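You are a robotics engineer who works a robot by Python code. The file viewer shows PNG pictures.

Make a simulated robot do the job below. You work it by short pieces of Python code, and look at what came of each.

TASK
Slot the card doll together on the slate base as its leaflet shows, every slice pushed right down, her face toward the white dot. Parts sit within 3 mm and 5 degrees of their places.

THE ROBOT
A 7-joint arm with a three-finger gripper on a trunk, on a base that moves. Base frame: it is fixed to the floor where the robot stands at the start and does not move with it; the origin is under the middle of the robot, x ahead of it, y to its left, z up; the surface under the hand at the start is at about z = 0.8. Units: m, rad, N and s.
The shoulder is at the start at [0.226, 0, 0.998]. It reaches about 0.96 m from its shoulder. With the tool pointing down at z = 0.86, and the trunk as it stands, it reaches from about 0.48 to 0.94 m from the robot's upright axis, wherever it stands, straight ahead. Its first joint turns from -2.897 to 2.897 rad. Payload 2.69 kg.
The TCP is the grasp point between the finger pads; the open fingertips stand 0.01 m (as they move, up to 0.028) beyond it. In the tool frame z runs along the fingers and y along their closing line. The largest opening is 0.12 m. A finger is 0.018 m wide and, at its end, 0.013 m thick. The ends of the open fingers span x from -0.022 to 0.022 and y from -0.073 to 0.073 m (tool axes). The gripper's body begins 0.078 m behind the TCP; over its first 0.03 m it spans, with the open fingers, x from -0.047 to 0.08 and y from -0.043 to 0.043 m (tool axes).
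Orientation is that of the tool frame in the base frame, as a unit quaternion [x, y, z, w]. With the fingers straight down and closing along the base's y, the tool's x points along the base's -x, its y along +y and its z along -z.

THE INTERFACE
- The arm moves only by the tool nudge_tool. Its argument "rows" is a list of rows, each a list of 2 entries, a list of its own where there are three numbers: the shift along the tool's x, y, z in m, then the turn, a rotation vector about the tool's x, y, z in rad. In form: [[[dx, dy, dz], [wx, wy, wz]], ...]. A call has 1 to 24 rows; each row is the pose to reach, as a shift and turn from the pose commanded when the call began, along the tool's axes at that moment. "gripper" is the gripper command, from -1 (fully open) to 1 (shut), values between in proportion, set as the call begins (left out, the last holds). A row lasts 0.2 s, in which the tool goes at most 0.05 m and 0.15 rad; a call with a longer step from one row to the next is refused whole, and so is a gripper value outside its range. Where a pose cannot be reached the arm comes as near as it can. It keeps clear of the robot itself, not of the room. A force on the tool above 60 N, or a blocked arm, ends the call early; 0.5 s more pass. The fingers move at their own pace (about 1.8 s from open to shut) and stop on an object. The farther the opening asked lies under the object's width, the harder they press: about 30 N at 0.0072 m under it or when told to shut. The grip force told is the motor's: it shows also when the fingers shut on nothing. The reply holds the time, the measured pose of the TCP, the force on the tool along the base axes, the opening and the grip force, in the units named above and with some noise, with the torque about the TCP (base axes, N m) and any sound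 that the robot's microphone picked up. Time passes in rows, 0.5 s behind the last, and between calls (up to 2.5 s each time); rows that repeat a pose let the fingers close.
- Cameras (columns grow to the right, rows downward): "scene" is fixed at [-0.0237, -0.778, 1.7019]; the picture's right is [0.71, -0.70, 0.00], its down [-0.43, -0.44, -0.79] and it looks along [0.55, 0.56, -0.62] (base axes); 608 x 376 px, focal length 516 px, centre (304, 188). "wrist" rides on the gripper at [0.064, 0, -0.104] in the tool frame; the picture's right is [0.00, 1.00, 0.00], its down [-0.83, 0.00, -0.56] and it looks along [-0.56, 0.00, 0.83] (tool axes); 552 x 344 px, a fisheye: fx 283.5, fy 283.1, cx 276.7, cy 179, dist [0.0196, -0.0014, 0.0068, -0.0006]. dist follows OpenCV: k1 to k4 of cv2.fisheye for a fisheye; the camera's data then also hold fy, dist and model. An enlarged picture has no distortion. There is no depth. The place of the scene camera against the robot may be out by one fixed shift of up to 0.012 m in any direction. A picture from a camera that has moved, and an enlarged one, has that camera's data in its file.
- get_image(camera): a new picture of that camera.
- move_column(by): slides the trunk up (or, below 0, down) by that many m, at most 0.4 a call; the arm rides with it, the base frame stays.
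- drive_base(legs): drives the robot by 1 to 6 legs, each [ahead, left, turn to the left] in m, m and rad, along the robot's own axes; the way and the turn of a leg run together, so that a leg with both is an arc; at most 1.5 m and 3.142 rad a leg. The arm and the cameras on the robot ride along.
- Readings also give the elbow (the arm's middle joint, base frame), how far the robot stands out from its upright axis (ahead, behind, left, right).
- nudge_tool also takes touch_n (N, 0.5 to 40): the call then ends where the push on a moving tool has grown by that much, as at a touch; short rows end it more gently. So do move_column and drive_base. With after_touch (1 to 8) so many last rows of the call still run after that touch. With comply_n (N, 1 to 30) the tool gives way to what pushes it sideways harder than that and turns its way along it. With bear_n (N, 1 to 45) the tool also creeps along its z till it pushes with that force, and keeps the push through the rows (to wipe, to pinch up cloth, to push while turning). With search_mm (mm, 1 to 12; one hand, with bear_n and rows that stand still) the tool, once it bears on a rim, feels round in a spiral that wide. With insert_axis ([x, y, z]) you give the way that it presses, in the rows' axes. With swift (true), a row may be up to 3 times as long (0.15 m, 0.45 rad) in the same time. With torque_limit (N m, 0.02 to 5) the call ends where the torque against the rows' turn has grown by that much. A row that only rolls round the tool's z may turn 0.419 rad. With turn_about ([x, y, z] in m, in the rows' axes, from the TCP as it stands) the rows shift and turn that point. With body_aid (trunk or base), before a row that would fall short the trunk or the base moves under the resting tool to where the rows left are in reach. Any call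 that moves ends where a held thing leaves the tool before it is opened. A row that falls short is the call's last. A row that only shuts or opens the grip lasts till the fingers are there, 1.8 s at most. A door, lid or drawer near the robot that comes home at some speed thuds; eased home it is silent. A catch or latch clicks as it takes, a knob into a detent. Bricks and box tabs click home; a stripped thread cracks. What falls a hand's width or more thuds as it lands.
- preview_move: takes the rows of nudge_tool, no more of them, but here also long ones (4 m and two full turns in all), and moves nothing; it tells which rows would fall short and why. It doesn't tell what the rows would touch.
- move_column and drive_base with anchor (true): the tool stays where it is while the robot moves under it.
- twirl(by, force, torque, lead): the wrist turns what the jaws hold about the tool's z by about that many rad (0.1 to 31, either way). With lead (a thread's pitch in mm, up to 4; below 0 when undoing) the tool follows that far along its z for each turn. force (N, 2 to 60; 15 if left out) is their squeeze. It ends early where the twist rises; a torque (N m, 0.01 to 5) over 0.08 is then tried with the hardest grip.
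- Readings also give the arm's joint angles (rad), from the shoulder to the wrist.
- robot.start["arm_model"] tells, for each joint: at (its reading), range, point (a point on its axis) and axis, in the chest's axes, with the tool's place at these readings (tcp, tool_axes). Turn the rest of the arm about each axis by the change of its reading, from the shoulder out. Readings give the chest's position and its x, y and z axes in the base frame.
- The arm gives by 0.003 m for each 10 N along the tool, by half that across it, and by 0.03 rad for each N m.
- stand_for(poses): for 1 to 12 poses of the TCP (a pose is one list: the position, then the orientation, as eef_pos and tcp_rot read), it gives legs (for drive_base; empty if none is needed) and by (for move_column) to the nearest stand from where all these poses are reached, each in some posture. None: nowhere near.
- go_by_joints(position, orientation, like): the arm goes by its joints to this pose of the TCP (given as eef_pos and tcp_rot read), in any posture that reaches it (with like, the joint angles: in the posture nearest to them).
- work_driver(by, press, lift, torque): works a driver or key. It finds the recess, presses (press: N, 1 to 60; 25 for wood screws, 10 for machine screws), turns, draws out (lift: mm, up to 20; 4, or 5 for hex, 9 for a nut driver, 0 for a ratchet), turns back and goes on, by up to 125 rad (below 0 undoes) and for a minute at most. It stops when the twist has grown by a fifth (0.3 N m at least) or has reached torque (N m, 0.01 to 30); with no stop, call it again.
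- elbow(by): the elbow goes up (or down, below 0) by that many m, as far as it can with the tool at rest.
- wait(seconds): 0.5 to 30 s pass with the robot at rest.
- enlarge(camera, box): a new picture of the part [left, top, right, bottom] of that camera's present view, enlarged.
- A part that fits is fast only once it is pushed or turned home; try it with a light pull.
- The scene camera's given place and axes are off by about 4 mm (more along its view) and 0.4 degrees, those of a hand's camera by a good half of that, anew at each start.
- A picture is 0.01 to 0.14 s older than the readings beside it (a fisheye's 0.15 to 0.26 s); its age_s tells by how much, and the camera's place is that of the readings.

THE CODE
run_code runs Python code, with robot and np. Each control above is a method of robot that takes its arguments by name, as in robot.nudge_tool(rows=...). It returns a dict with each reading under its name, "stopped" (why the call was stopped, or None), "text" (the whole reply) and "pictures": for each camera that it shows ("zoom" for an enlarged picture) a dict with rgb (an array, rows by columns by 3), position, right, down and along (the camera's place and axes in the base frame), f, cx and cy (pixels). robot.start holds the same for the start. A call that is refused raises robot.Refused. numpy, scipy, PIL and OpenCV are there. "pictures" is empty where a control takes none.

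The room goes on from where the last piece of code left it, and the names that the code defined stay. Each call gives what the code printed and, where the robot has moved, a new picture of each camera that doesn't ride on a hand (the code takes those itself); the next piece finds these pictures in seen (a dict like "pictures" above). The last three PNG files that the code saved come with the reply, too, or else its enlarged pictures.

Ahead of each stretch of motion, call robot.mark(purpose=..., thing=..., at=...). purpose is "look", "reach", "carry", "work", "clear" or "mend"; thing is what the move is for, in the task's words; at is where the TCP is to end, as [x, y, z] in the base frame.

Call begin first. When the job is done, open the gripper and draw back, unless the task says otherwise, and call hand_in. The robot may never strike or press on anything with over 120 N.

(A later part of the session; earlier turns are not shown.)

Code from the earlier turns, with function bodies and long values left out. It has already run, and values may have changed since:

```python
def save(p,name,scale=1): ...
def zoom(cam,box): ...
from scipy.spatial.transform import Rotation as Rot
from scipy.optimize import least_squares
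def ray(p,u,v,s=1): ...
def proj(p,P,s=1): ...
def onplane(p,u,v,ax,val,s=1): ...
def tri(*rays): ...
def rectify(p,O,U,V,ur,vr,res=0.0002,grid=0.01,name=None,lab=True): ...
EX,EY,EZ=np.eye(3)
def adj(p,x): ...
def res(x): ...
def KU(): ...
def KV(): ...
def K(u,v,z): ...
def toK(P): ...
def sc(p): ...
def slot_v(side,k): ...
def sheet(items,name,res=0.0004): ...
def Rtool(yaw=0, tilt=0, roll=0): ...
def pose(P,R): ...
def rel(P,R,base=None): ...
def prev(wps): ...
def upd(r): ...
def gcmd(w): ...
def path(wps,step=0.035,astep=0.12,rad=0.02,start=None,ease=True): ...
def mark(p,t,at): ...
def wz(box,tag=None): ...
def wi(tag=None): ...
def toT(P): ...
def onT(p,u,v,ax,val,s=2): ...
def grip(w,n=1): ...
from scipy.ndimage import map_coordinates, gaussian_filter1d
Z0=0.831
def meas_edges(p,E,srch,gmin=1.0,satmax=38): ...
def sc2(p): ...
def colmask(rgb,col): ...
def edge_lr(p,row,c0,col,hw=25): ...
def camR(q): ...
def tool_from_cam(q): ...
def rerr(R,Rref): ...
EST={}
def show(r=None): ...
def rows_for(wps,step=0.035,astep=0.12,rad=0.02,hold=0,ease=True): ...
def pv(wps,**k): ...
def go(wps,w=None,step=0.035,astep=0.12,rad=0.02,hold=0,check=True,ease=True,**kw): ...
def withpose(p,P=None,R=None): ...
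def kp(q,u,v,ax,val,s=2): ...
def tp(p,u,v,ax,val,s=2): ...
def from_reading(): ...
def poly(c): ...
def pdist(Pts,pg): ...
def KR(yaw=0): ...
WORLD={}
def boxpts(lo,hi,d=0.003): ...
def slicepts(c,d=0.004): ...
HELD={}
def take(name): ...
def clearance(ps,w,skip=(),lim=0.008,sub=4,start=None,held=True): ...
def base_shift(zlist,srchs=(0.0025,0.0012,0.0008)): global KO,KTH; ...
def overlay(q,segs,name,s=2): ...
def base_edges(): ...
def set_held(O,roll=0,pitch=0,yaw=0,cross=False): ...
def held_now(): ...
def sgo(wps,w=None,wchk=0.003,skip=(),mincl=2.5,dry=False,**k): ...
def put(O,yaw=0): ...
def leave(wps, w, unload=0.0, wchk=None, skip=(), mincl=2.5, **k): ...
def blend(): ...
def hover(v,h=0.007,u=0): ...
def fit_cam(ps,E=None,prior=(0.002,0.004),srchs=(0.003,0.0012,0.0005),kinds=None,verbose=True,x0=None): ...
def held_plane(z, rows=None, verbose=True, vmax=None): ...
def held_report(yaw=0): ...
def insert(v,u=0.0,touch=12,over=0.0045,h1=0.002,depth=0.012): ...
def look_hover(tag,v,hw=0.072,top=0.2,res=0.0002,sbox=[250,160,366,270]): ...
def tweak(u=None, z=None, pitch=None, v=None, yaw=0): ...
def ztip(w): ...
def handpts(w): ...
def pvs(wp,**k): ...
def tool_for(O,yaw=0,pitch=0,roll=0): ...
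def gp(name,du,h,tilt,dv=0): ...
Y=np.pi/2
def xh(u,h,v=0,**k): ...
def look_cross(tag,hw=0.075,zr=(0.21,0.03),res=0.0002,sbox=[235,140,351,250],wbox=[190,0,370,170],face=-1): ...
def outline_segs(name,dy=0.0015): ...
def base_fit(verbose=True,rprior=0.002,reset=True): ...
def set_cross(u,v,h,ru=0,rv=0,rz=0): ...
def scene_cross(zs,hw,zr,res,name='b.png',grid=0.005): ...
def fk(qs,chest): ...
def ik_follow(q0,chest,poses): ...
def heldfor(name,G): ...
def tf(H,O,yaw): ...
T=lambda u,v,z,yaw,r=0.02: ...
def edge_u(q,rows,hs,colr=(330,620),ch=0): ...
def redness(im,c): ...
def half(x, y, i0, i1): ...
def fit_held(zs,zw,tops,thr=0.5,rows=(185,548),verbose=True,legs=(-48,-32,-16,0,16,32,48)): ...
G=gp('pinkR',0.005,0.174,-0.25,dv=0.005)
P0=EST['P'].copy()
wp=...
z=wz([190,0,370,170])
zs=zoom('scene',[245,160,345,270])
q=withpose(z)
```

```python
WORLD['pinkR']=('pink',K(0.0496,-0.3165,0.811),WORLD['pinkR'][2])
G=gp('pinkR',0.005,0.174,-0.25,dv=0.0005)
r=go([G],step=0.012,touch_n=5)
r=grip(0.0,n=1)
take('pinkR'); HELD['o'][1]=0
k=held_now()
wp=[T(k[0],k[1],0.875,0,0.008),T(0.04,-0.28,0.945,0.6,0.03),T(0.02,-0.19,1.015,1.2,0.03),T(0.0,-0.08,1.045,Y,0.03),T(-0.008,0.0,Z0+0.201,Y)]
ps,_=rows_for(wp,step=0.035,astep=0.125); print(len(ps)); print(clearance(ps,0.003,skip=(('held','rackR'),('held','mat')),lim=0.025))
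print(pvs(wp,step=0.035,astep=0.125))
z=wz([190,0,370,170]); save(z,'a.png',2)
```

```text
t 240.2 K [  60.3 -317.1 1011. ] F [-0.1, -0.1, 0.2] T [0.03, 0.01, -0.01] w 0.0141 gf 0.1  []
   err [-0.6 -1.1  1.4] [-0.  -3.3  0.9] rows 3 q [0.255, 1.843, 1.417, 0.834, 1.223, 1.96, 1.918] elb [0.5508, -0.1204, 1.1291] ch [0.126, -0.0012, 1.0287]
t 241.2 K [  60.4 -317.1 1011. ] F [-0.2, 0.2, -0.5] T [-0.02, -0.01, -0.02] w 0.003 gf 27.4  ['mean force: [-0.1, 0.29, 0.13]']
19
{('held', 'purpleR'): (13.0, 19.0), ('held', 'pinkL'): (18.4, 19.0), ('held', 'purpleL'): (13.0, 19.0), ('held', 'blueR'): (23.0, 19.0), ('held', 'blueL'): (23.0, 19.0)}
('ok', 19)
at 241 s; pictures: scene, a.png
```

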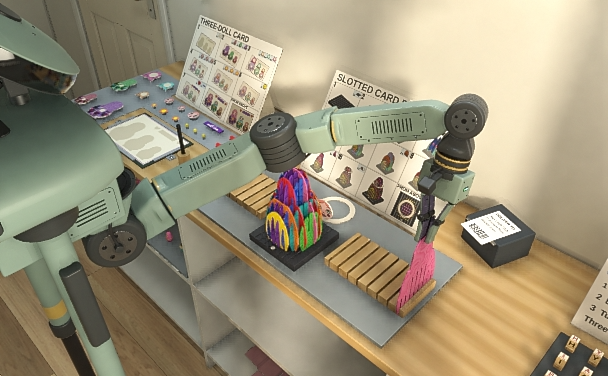

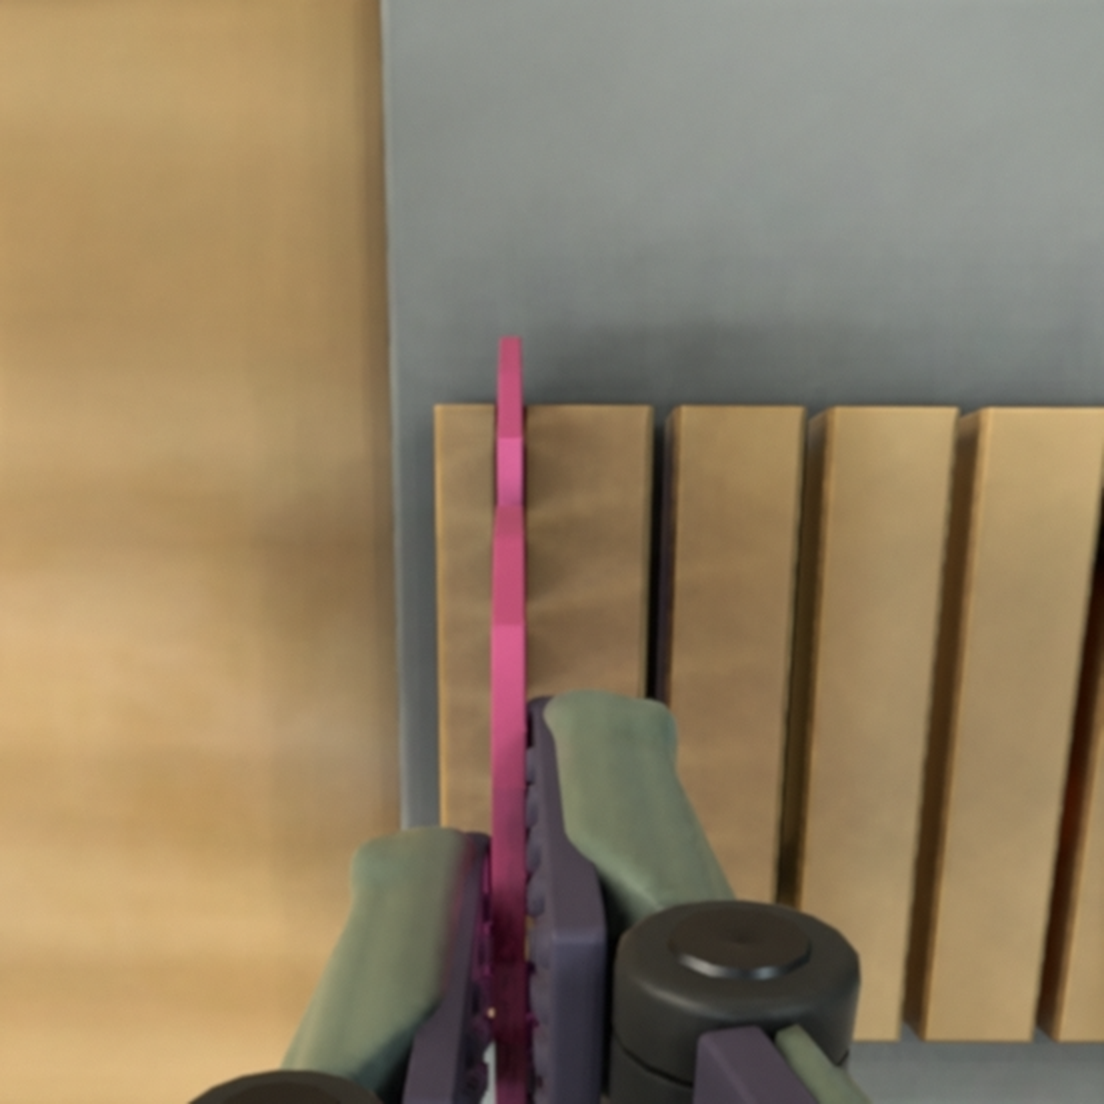

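```python
mark('carry','right pink slice',tool_for(K(-0.008,0,Z0+0.018),Y)[0])
r=go(wp,step=0.035,astep=0.125,hold=3)
```

```text
t 245.7 K [  -9.4   10.5 1232.5] F [0.3, -0.2, 0.2] T [-0.02, 0.02, 0.01] w 0.003 gf 27.5  ['mean force: [-0.11, 0.16, -0.43]']
   err [-1.4 -0.7  1.9] [ 1.8 -1.9  2.7] rows 22 q [-0.794, 2.066, 0.824, 1.518, 0.86, 2.012, 0.358] elb [0.4596, 0.1995, 1.2218] ch [0.126, -0.0012, 1.0286]
at 246 s; pictures: scene
```

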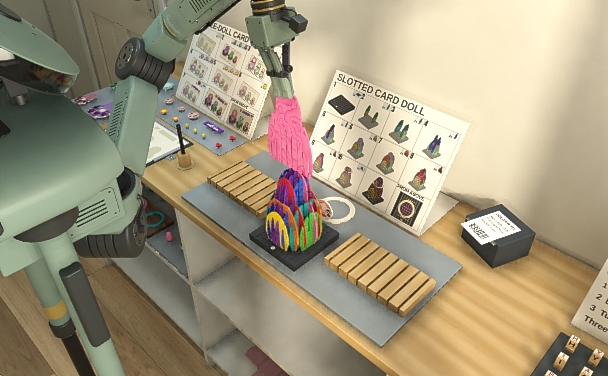

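```python
print('cmd',(toK(EST['P'])*1000).round(1)); Ecmd=dict(EST)
P,R=base_fit(rprior=0.004); EST['P'],EST['R']=P,R
P,R=base_fit(reset=False,rprior=0.003); print('vis',(toK(P)*1000).round(1),rerr(R,Ecmd['R']))
EST['P'],EST['R']=P,R
held_report(Y)
zz=wz([205,45,345,165]); qq=withpose(zz)
overlay(qq,base_edges()+outline_segs('orangeR',0)+outline_segs('redL',0)+outline_segs('redR',0)+outline_segs('pinkL',0),'a.png')
zs=zoom('scene',[256,102,329,187]); zw=wz([190,0,370,170])
O,Rs=fit_pink(zs,zw,{8:94,24:89,40:60,56:49},thr=0.25,rows=(175,548))
rectify(sc2(zs),O+0.0015*Rs[:,1],Rs[:,0],Rs[:,2],(0.072,-0.072),(0.13,-0.03),res=0.00014,name='b.png',grid=0.008)
save(zw,'c.png',2)
```

```text
cmd [  -8.    11.3 1230.6]
fit [-0.8  0.4  0.8  1.9  1.4 -0.5] {'ch': (10, 0.01, 0.03), 'dot': (4, 0.03, 0.06), 'fb': (19, -0.03, 0.03), 'side': (19, 0.06, 0.07)}
fit [-0.1 -0.2  0.9  0.5  0.1  0.1] {'ch': (10, 0.04, 0.04), 'dot': (5, 0.0, 0.07), 'fb': (19, -0.03, 0.03), 'side': (19, 0.06, 0.09)}
vis [  -9.1   11.8 1232.4] [ 3.9 -1.9  1.3]
held bottom [  -8.72    1.33 1033.77] rot(u,v,z) [ 3.9 -1.9  1.3]
bottom [ -8.6    0.45 201.94] rot [ 1.  -4.5  8.7] {'s': (34, 0.59), 'b': (7, 1.0), 'w': (37, 0.59)} sd [0.14 0.16 0.18 1.72 0.82 0.85]
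bottom [ -8.58   0.47 201.94] rot [ 1.3 -4.7  8.2] {'s': (34, 0.57), 'b': (7, 0.96), 'w': (36, 0.63)} sd [0.14 0.16 0.18 1.73 0.84 0.88]
[[-8.4, -57.4, 295.3], [-8.7, -49.3, 314.1], [-8.8, -41.7, 322.1], [-9.2, -30.4, 368.0], [-9.4, -6.3, 389.7], [-9.2, -1.1, 389.9], [-9.4, 4.2, 389.9], [-9.9, 10.2, 388.4], [-9.7, 15.4, 386.4]]
at 246 s; pictures: a.png, b.png, c.png
```

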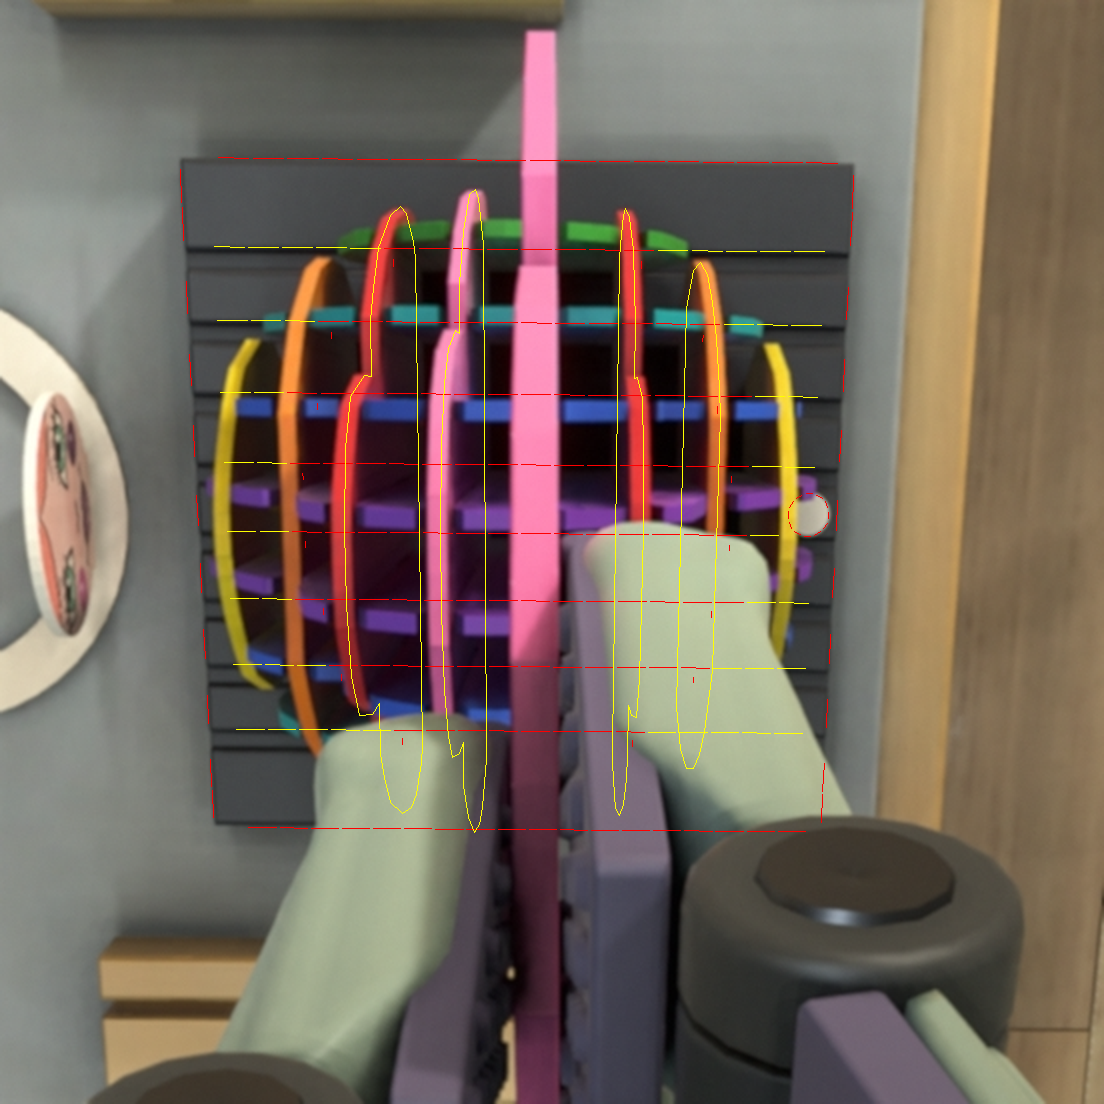

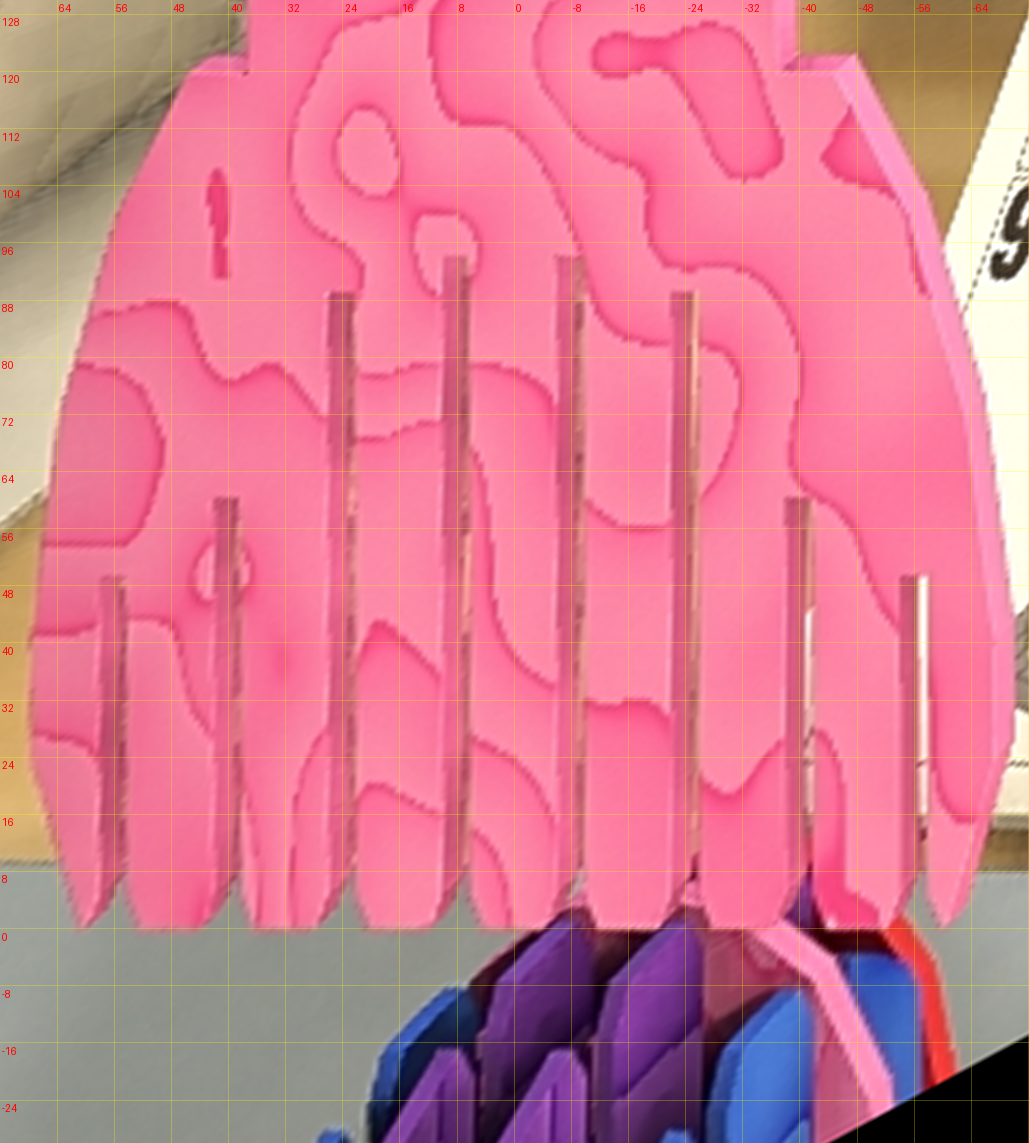

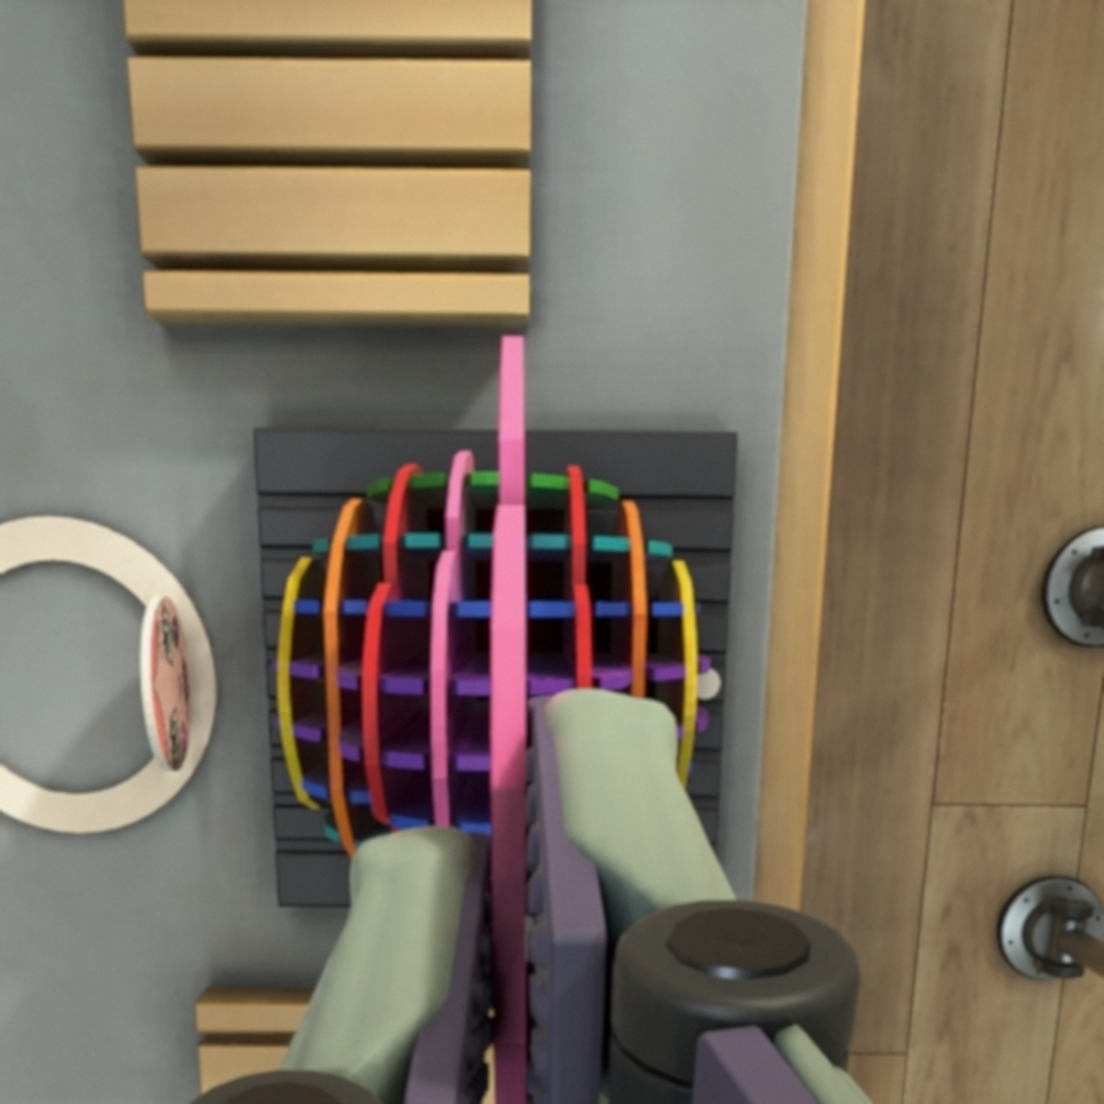

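```python
ringA=withpose(wz([160,70,235,140])); baseA=withpose(zz)
set_cross(-0.0086,0.0006,0.202,ru=0.002,rv=-0.004,rz=0.008)
wp=[xh(-0.0079,0.194,0.0)+(0.002,),xh(-0.0078,0.175,0.0)+(0.002,),xh(-0.0077,0.0175,0.0)]
ps,_=rows_for(wp,step=0.0095); print(len(ps),clearance(ps,0.003,held=False))
r=go(wp,step=0.0095,touch_n=3.5,hold=2)
held_report(Y)
save(wz([190,0,370,170]),'a.png',2)
zs=zoom('scene',[245,120,345,270]); save(zs,'b.png',2)
save(ringA,'c.png',2)
```

```text
21 {('finger', 'purpleL'): (3.3, 21.0), ('finger', 'pinkL'): (4.1, 21.0), ('finger', 'purpleR'): (7.2, 21.0)}
t 253.7 K [  -7.6    9.  1047.8] F [0.1, 1.3, 0.0] T [0.05, -0.04, 0.04] w 0.003 gf 27.4  ['mean force: [0.43, 0.21, -0.58]']
   err [-0.2 -2.6 -0.1] [-4.3  1.9  0.1] rows 23 q [-0.951, 1.81, 1.033, 1.997, 1.011, 1.698, 0.34] elb [0.4515, 0.2641, 1.133] ch [0.126, 0.0012, 1.0303]
held bottom [ -7.7  -0.  848.5] rot(u,v,z) [ 0. -0.  0.]
at 254 s; pictures: scene, a.png, b.png, c.png
```

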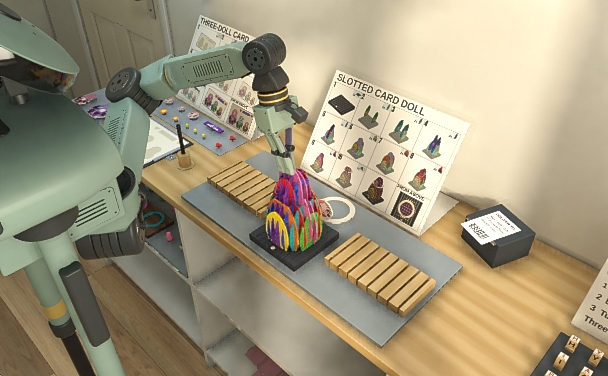

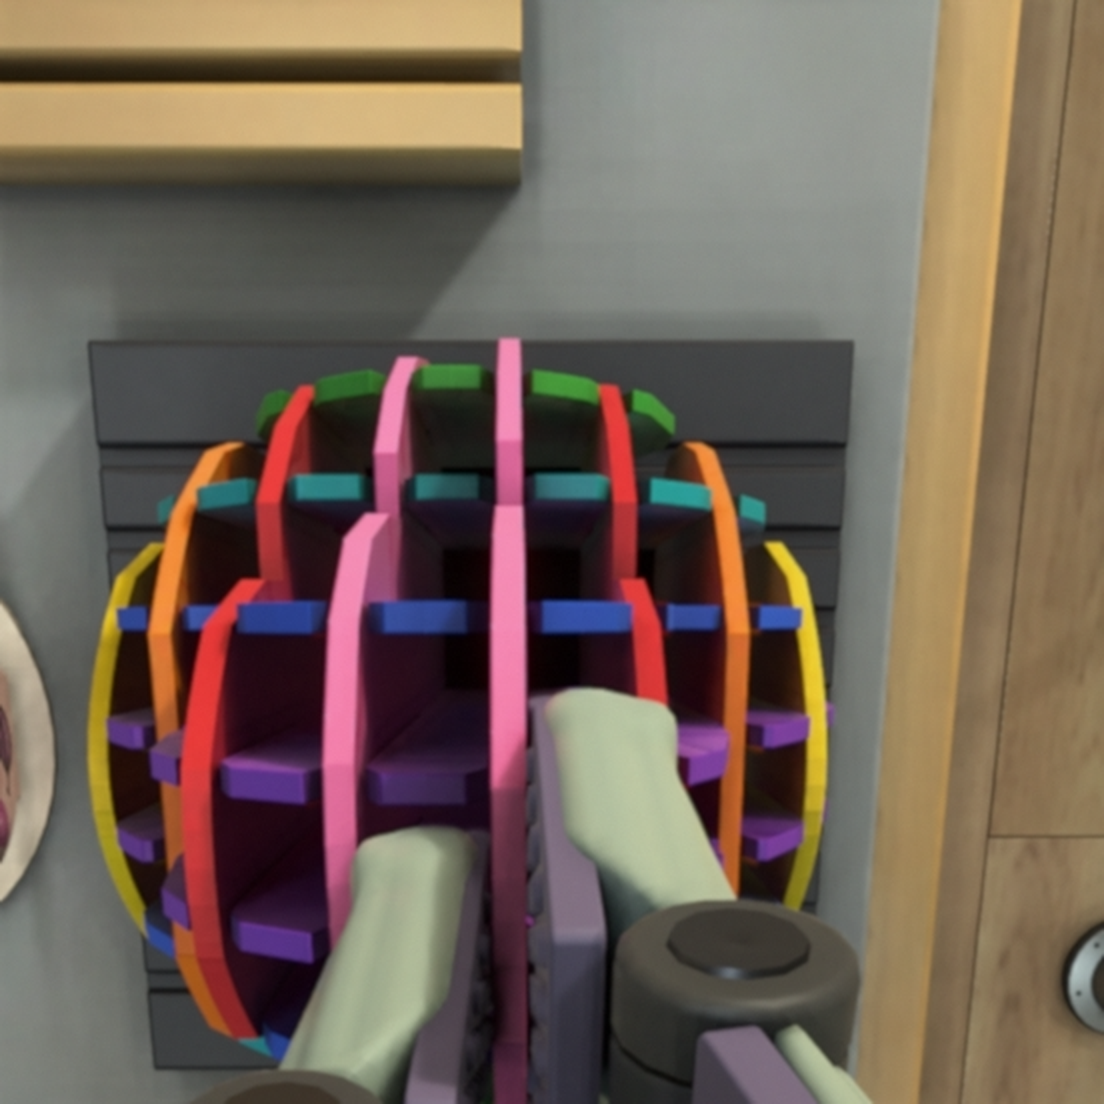

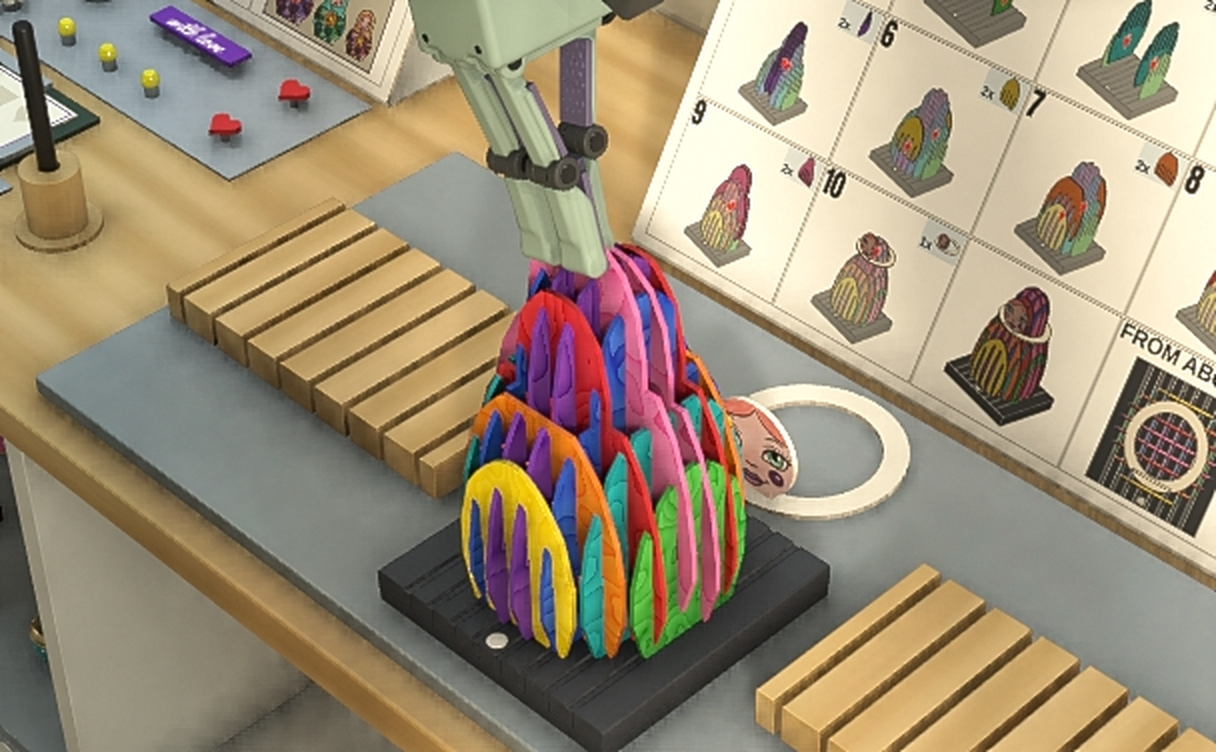

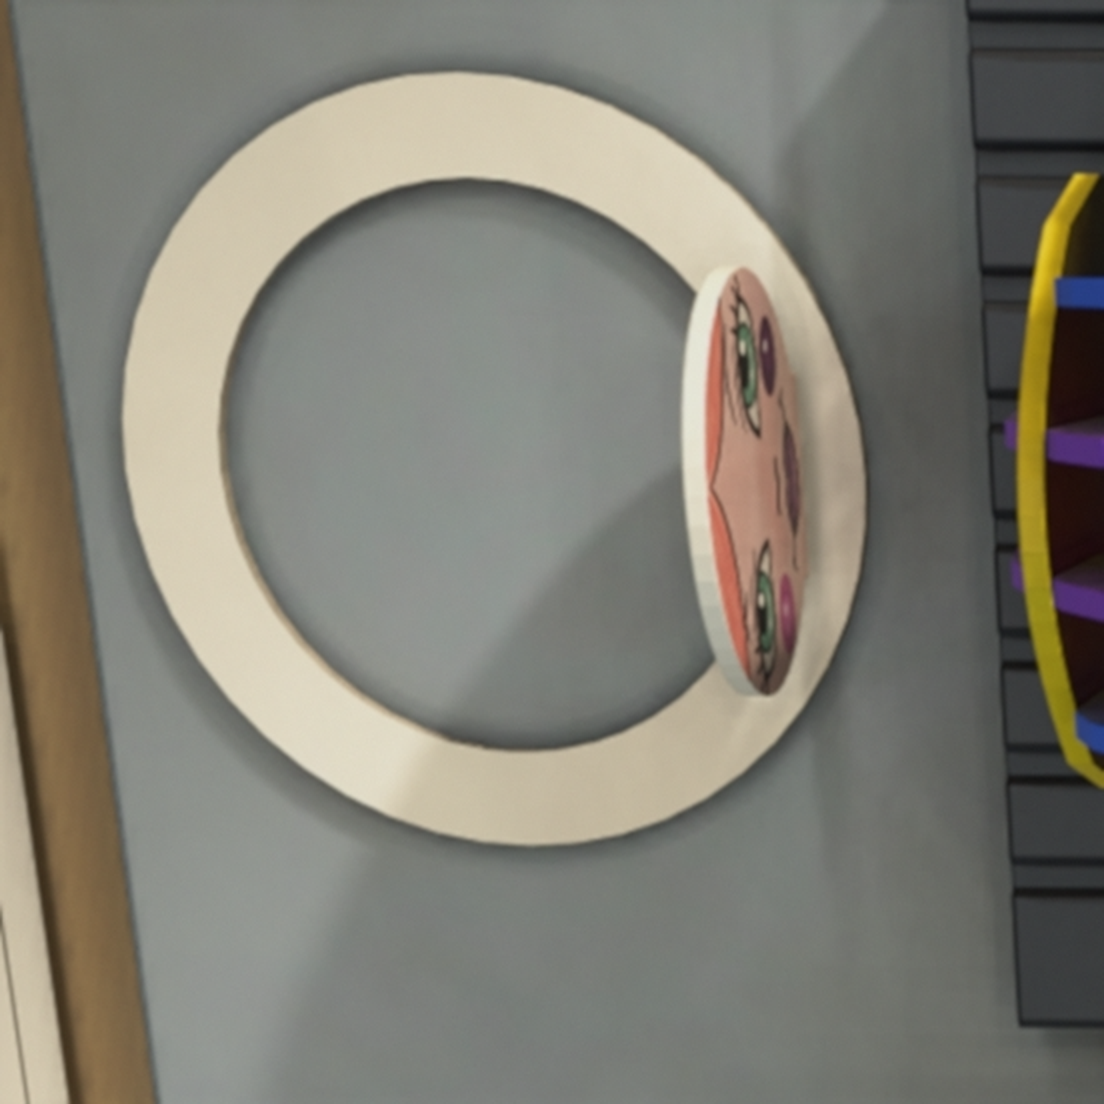

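```python
im,us,vs=rectify(ringA,K(0,0,0.814),KV(),KU(),(0.065,-0.065),(0.215,0.085),res=0.00015,name='a.png',grid=0.01)
g=im.astype(float); wm=gaussian_filter1d(gaussian_filter1d(g[...,0]-g[...,2],1,axis=0),1,axis=1)
def circ(r0,c):
    pts=[]
    for a in np.radians(np.r_[np.arange(-120,121,6)]):
        rr=np.arange(r0-0.003,r0+0.003,0.00005); U=c[0]+rr*np.cos(a); V=c[1]+rr*np.sin(a)
        pr=map_coordinates(g[...,0],[(0.215-U)/0.00015,(0.065-V)/0.00015],order=1); gr=gaussian_filter1d(pr,4,order=1)
        i=np.argmin(gr) if r0>0.045 else np.argmax(gr); pts.append((U[i],V[i]))
    pts=np.array(pts); s=least_squares(lambda x:(np.hypot(*(pts-x[:2]).T)-x[2])*1e3,[c[0],c[1],r0],loss='cauchy',f_scale=0.2,x_scale=1e-3); return (s.x*1000).round(2),np.median(abs(s.fun)).round(2)
print(circ(0.0533,(0.1523,0.002)),circ(0.0395,(0.1523,0.002)))
rectify(ringA,K(0.1085,0,0),KV(),EZ,(0.04,-0.04),(0.885,0.805),res=0.0001,name='b.png',grid=0.005);
zs=zoom('scene',[312,188,362,232]); save(zs,'c.png',2)
```

```text
(array([151.69,   1.13,  52.93]), np.float64(0.03)) (array([151.71,   1.1 ,  39.28]), np.float64(0.06))
at 254 s; pictures: a.png, b.png, c.png
```

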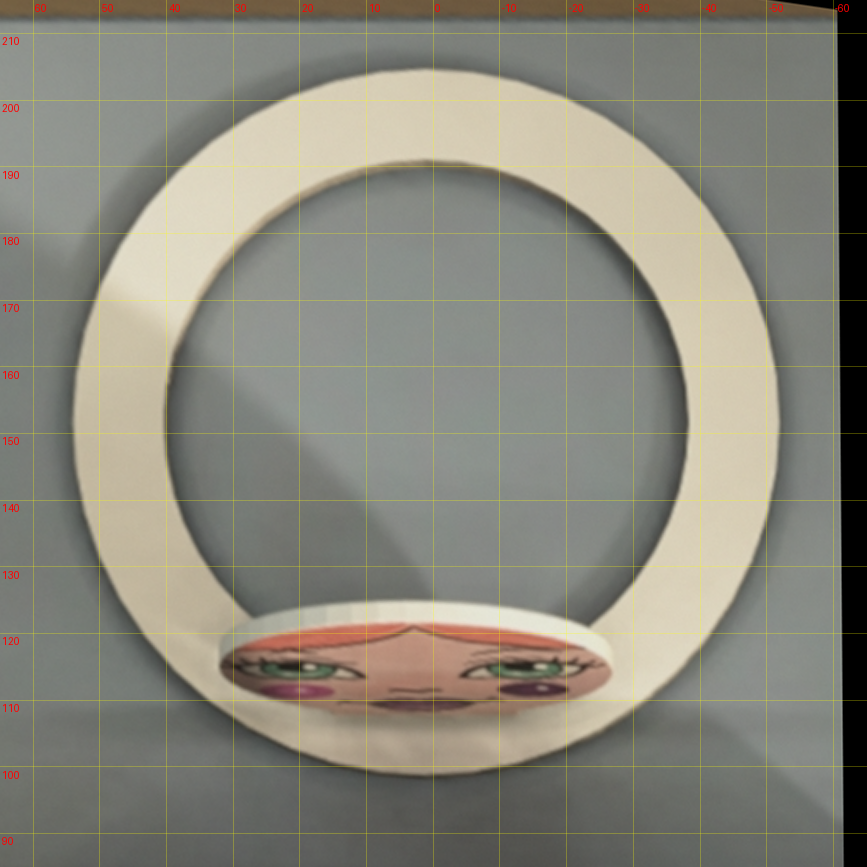

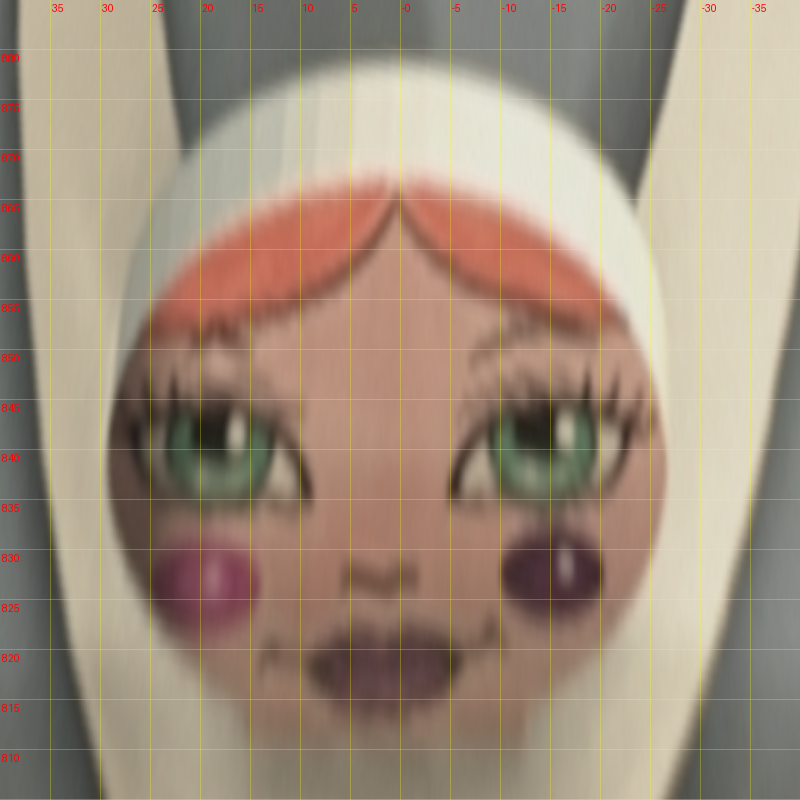

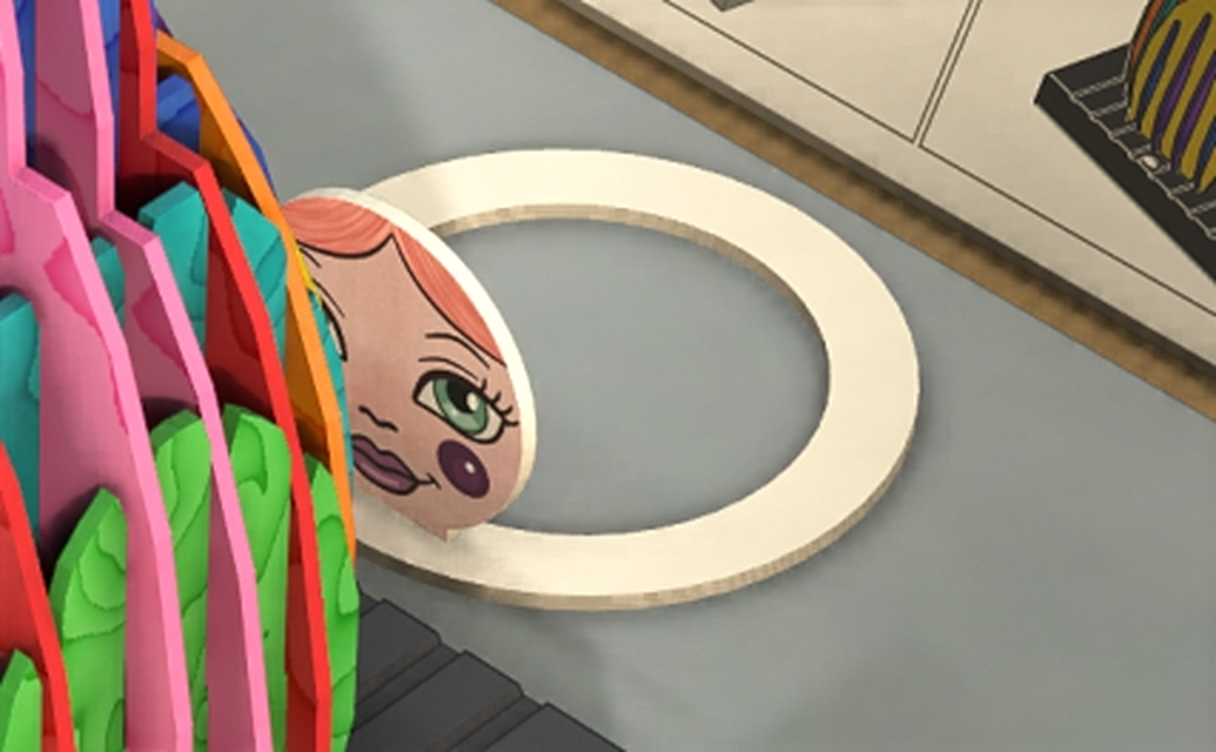

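```python
RC=K(0.1517,0.0011,0.811); RF=0.0426
tilt=-0.45; Rr_=Rtool(Y,tilt)
def ring_tool(C,R=None):
    R=Rr_ if R is None else R
    return C-RF*KU()+0.0215*KV()+0.031*EZ-0.0254*R[:,2],R
G=ring_tool(RC); F=ring_tool(K(0,0,Z0+0.1205)); print(toK(G[0])*1000,toK(F[0])*1000)
Hsave=dict(HELD); put(K(-0.008,0,Z0),Y)
P0=EST['P'].copy()
wpA=[(P0+0.022*EZ+0.004*KU(),EST['R'],0.012),(K(0.09,0.03,1.065),Rtool(Y,-0.36),0.025),(K(0.112,0.034,0.98),Rr_,0.02),(G[0]+0.027*EZ,Rr_)]
ps,_=rows_for(wpA+[G],step=0.035); print(len(ps),clearance(ps,0.014,skip=('face',),lim=0.02))
print(pv(wpA+[G,ring_tool(K(0.15,0,1.0)),ring_tool(K(0.1,0,1.035)),ring_tool(K(0,0,1.035)),F]))
for w in (0.003,0.0075):
    print(w,clearance([F],w,start=(F[0]+0.08*EZ,F[1])))
```

```text
[109.1     33.6481 864.8714] [ -42.6      32.5481 1005.3714]
10 {('finger', 'blueL'): (13.2, 0.2), ('finger', 'purpleL'): (5.2, 0.2), ('finger', 'purpleR'): (9.1, 0.2), ('finger', 'redL'): (17.8, 0.2), ('finger', 'redR'): (15.9, 0.2), ('finger', 'pinkL'): (6.1, 0.2), ('finger', 'pinkR'): (7.4, 0.2), ('finger', 'base'): (10.6, 10.0), ('link', 'purpleL'): (19.0, 10.0), ('link', 'blueL'): (19.6, 10.0)}
every row is in reach
0.003 {('finger', 'purpleL'): (3.9, 0.8), ('finger', 'redR'): (2.1, 0.8), ('finger', 'blueL'): (0.6, 1.0)}
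0.0075 {('finger', 'purpleL'): (3.6, 0.8), ('finger', 'blueL'): (-1.4, 1.0), ('finger', 'redR'): (-0.2, 1.0)}
at 254 s; pictures: scene
```

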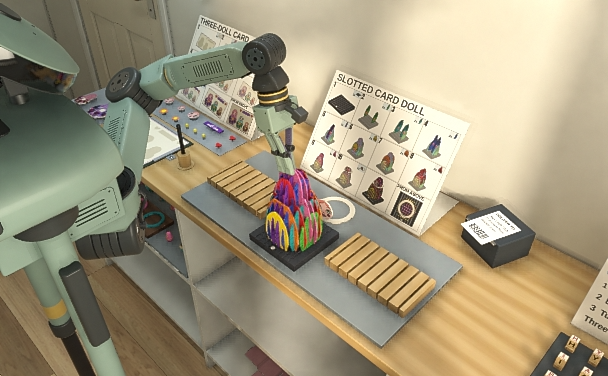

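```python
mark('reach','face ring',G[0])
r=leave(wpA,0.014,step=0.035,hold=3,skip=('face',),mincl=1.0)
```

```text
clear {('finger', 'purpleL'): (5.4, 0.2), ('finger', 'pinkL'): (6.3, 0.2), ('finger', 'pinkR'): (7.6, 0.2)} rows 15
t 257.1 K [110.1  31.4 890.6] F [-0.2, 0.6, -0.8] T [-0.01, 0.02, -0.01] w 0.0139 gf 0.1  ['mean force: [0.06, 0.13, 0.0]']
   err [ 1.  -2.2 -1.3] [-1.9 -1.3 -1.9] q [-0.955, 1.475, 1.304, 1.826, 1.312, 1.501, 0.672] elb [0.4591, 0.2718, 1.0033]
at 257 s; pictures: scene
```

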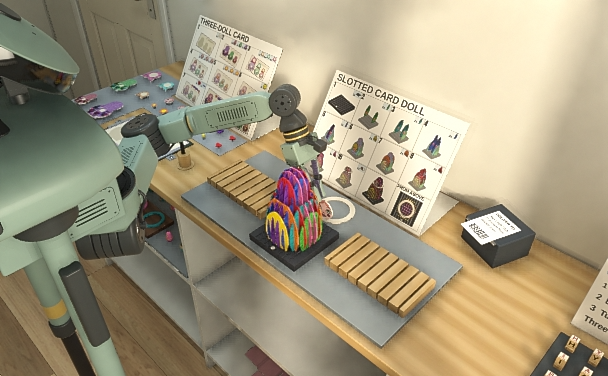

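```python
z=wz([180,0,380,200]); save(z,'a.png',2)
zs=zoom('scene',[245,160,355,270]); q=sc2(zs)
overlay(q,outline_segs('pinkR',0.0015),'b.png'); print(base_shift([q]))
save(wi(),'c.png',2)
```

```text
base shift [-0.15  0.06  2.17] {'dot': (12, 0.19), 'side': (6, 0.06), 'fb': (4, 0.07)}
[-0.0001  0.0001  0.0022]
at 257 s; pictures: a.png, b.png, c.png
```

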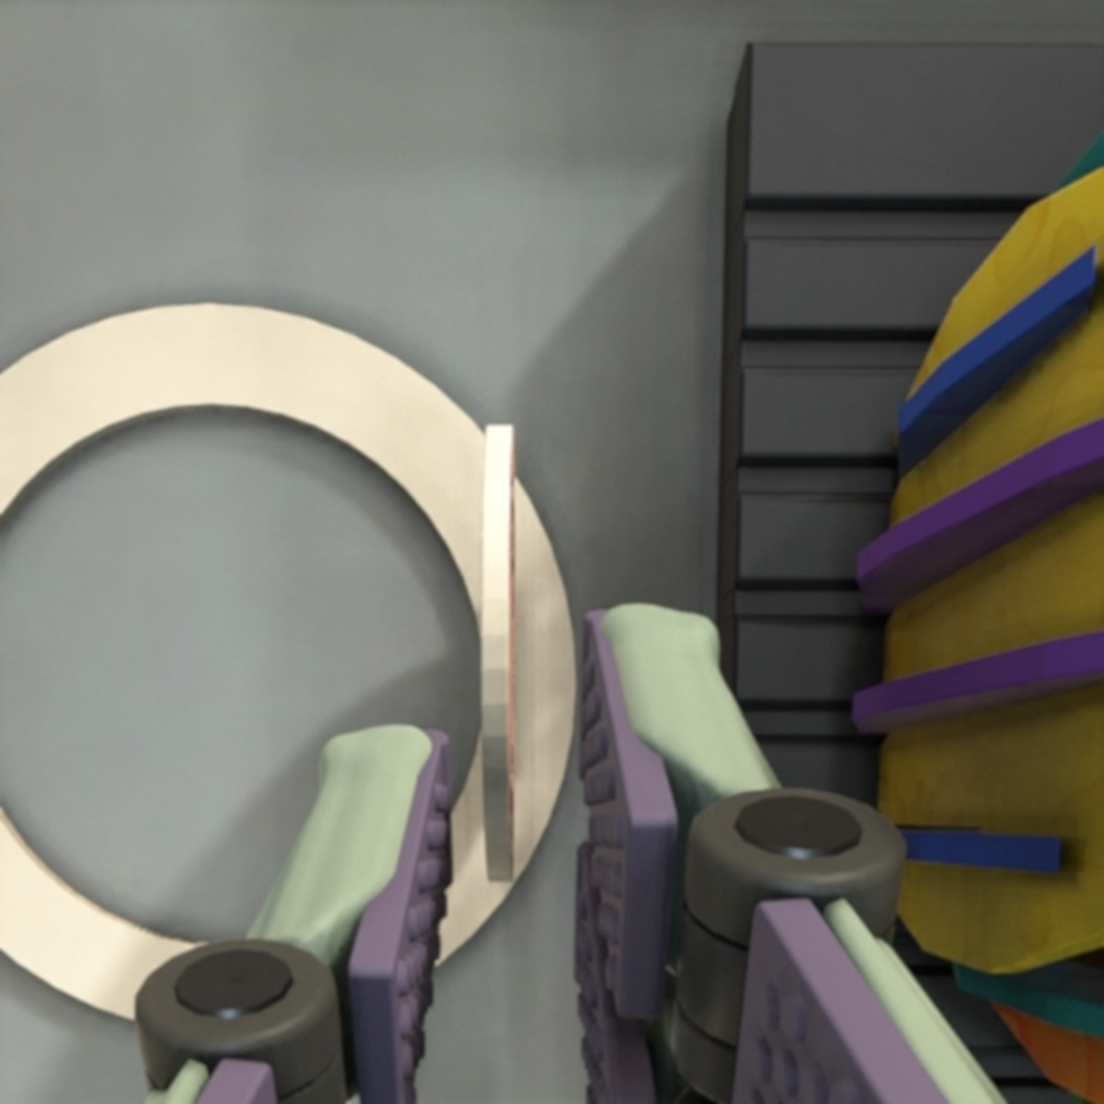

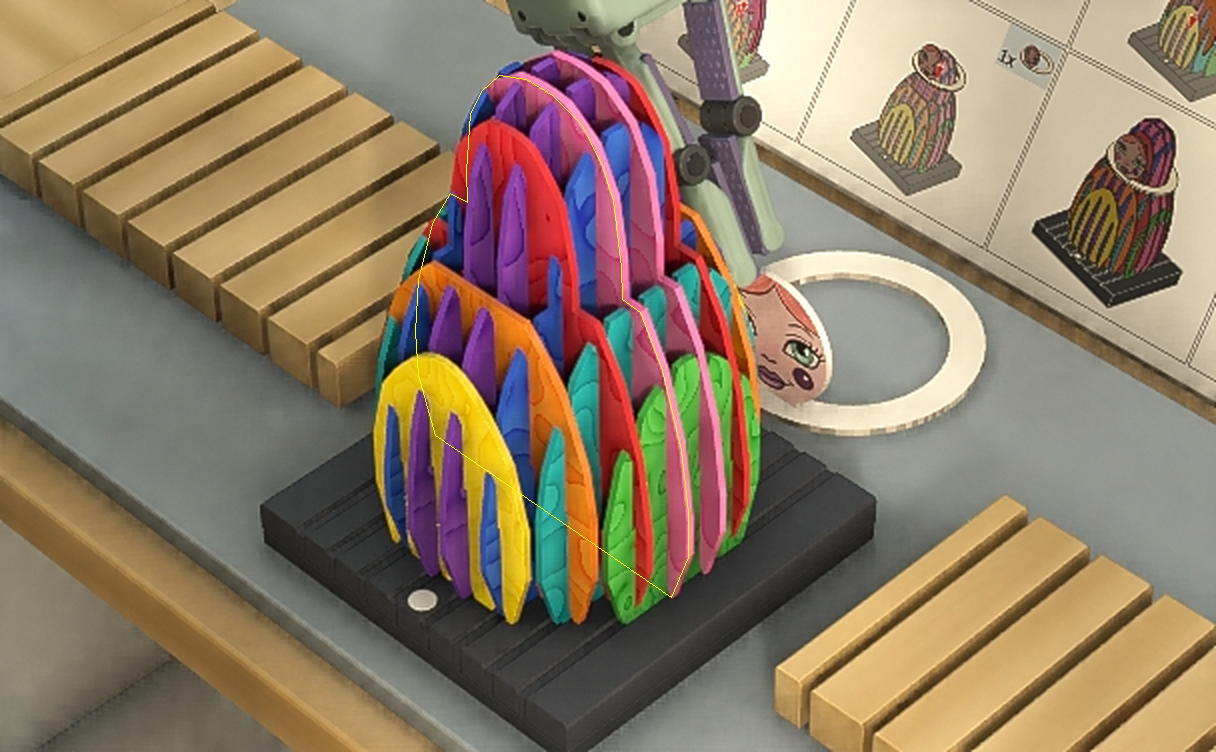

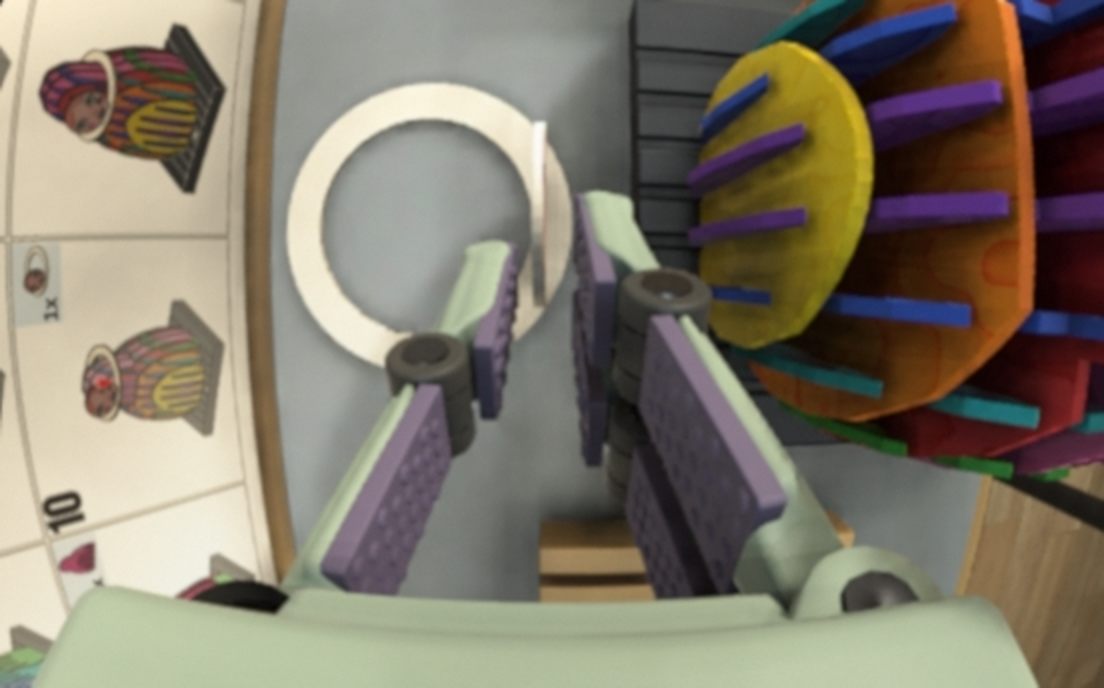

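```python
def fit_ring(q,C,n=EZ,level=True,angs=np.arange(-130,131,5),srchs=(0.004,0.0012,0.0008),verbose=True):
    # C: centre of the ring's top face
    g=q['rgb'].astype(float).sum(2)/3; x=np.zeros(5); n0=np.array(n,float)
    def frame(x):
        R=Rot.from_rotvec(x[3]*KU()+x[4]*KV()).as_matrix(); nn=R@n0; a=KU()-nn*(KU()@nn); a/=np.linalg.norm(a); return C+x[:3],a,np.cross(nn,a),nn
    for srch in srchs:
        Cc,a,b,nn=frame(x); obs=[]
        for r0,sg in((0.05293,-1),(0.03928,1)):
            for t in np.radians(angs):
                e=a*np.cos(t)+b*np.sin(t); rr=np.arange(r0-srch-0.0006,r0+srch+0.0006,0.00005)
                if sg*(e@(q['position']-Cc-r0*e))<-0.012: continue   # side wall in view
                P=Cc+rr[:,None]*e; px=proj(q,P)
                if px.min()<2 or px[:,0].max()>g.shape[1]-2 or px[:,1].max()>g.shape[0]-2: continue
                pr=map_coordinates(g,[px[:,1]-0.5,px[:,0]-0.5],order=1); gr=gaussian_filter1d(pr,4,order=1)*sg; gr[:12]=0; gr[-12:]=0; i=np.argmax(gr)
                col=q['rgb'][int(proj(q,Cc+(rr[i]+sg*0.001)*e)[0,1]),int(proj(q,Cc+(rr[i]+sg*0.001)*e)[0,0])].astype(float)
                if gr[i]>0.8 and col[0]>col[1]>col[2] and col[0]-col[2]<70: obs.append((r0,P[i]))
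        cam=q['position']
        def res(x):
            Cc,a,b,nn=frame(x); o=[]
            for r0,P in obs:
                d=P-cam; X=cam+d*((Cc-cam)@nn)/(d@nn); o.append((np.linalg.norm(X-Cc)-r0)/0.0001)
            return np.r_[o,x[3:]/(0.002 if level else 0.02)]
        s=least_squares(res,x,loss='cauchy',x_scale=1e-3); x=s.x
    Cc,a,b,nn=frame(x)
    if verbose: print('ring top centre',(toK(Cc)*1000).round(2),'tilt',(x[3:]*1000).round(1),'n',len(obs),'res',np.median(abs(s.fun)).round(2),'sd',(np.sqrt(np.diag(np.linalg.inv(s.jac.T@s.jac)))*1000).round(2))
    return Cc,nn
def ring_segs(C,n=EZ):
    a=KU()-n*(KU()@n); a/=np.linalg.norm(a); b=np.cross(n,a); T_=np.radians(np.arange(0,361,10)); S=[]
    for r0 in(0.05293,0.03928):
        P=[C+r0*(a*np.cos(t)+b*np.sin(t)) for t in T_]; S+=[(P[i],P[i+1]) for i in range(len(P)-1)]
    return S
print('cmd',(toK(EST['P'])*1000).round(1)); blend(); print((toK(EST['P'])*1000).round(1),rerr(EST['R'],Rr_))
zr=wz([135,30,305,200]); q=withpose(zr)
Cc,nn=fit_ring(q,RC+0.003*EZ)
overlay(q,ring_segs(Cc,nn),'a.png')
q0=withpose(z); dz=toK(Cc)[2]-0.814
print('plate top',kp(q0,495,640,2,0.8705+dz),'ends',kp(q0,500,425,2,0.845+dz),kp(q0,500,880,2,0.845+dz))
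print('base corner',kp(q0,748,43,2,Z0+dz),kp(q0,1100,45,2,Z0+dz),kp(q0,735,700,2,Z0+dz))
```

```text
cmd [109.1  33.6 891.9]
[109.5  32.8 891.4] [-1.1 -2.1 -1.1]
ring top centre [153.63   0.97 814.6 ] tilt [-0.2  0.4] n 44 res 0.48 sd [0.07 0.04 0.1  1.86 2.02]
plate top [111.2   2.  871.1] ends [111.3 -26.9 845.6] [111.3  28.6 845.6]
base corner [ 79.9 -77.4 831.6] [ 34.9 -77.3 831.6] [ 79.5   4.7 831.6]
at 257 s; pictures: a.png
```

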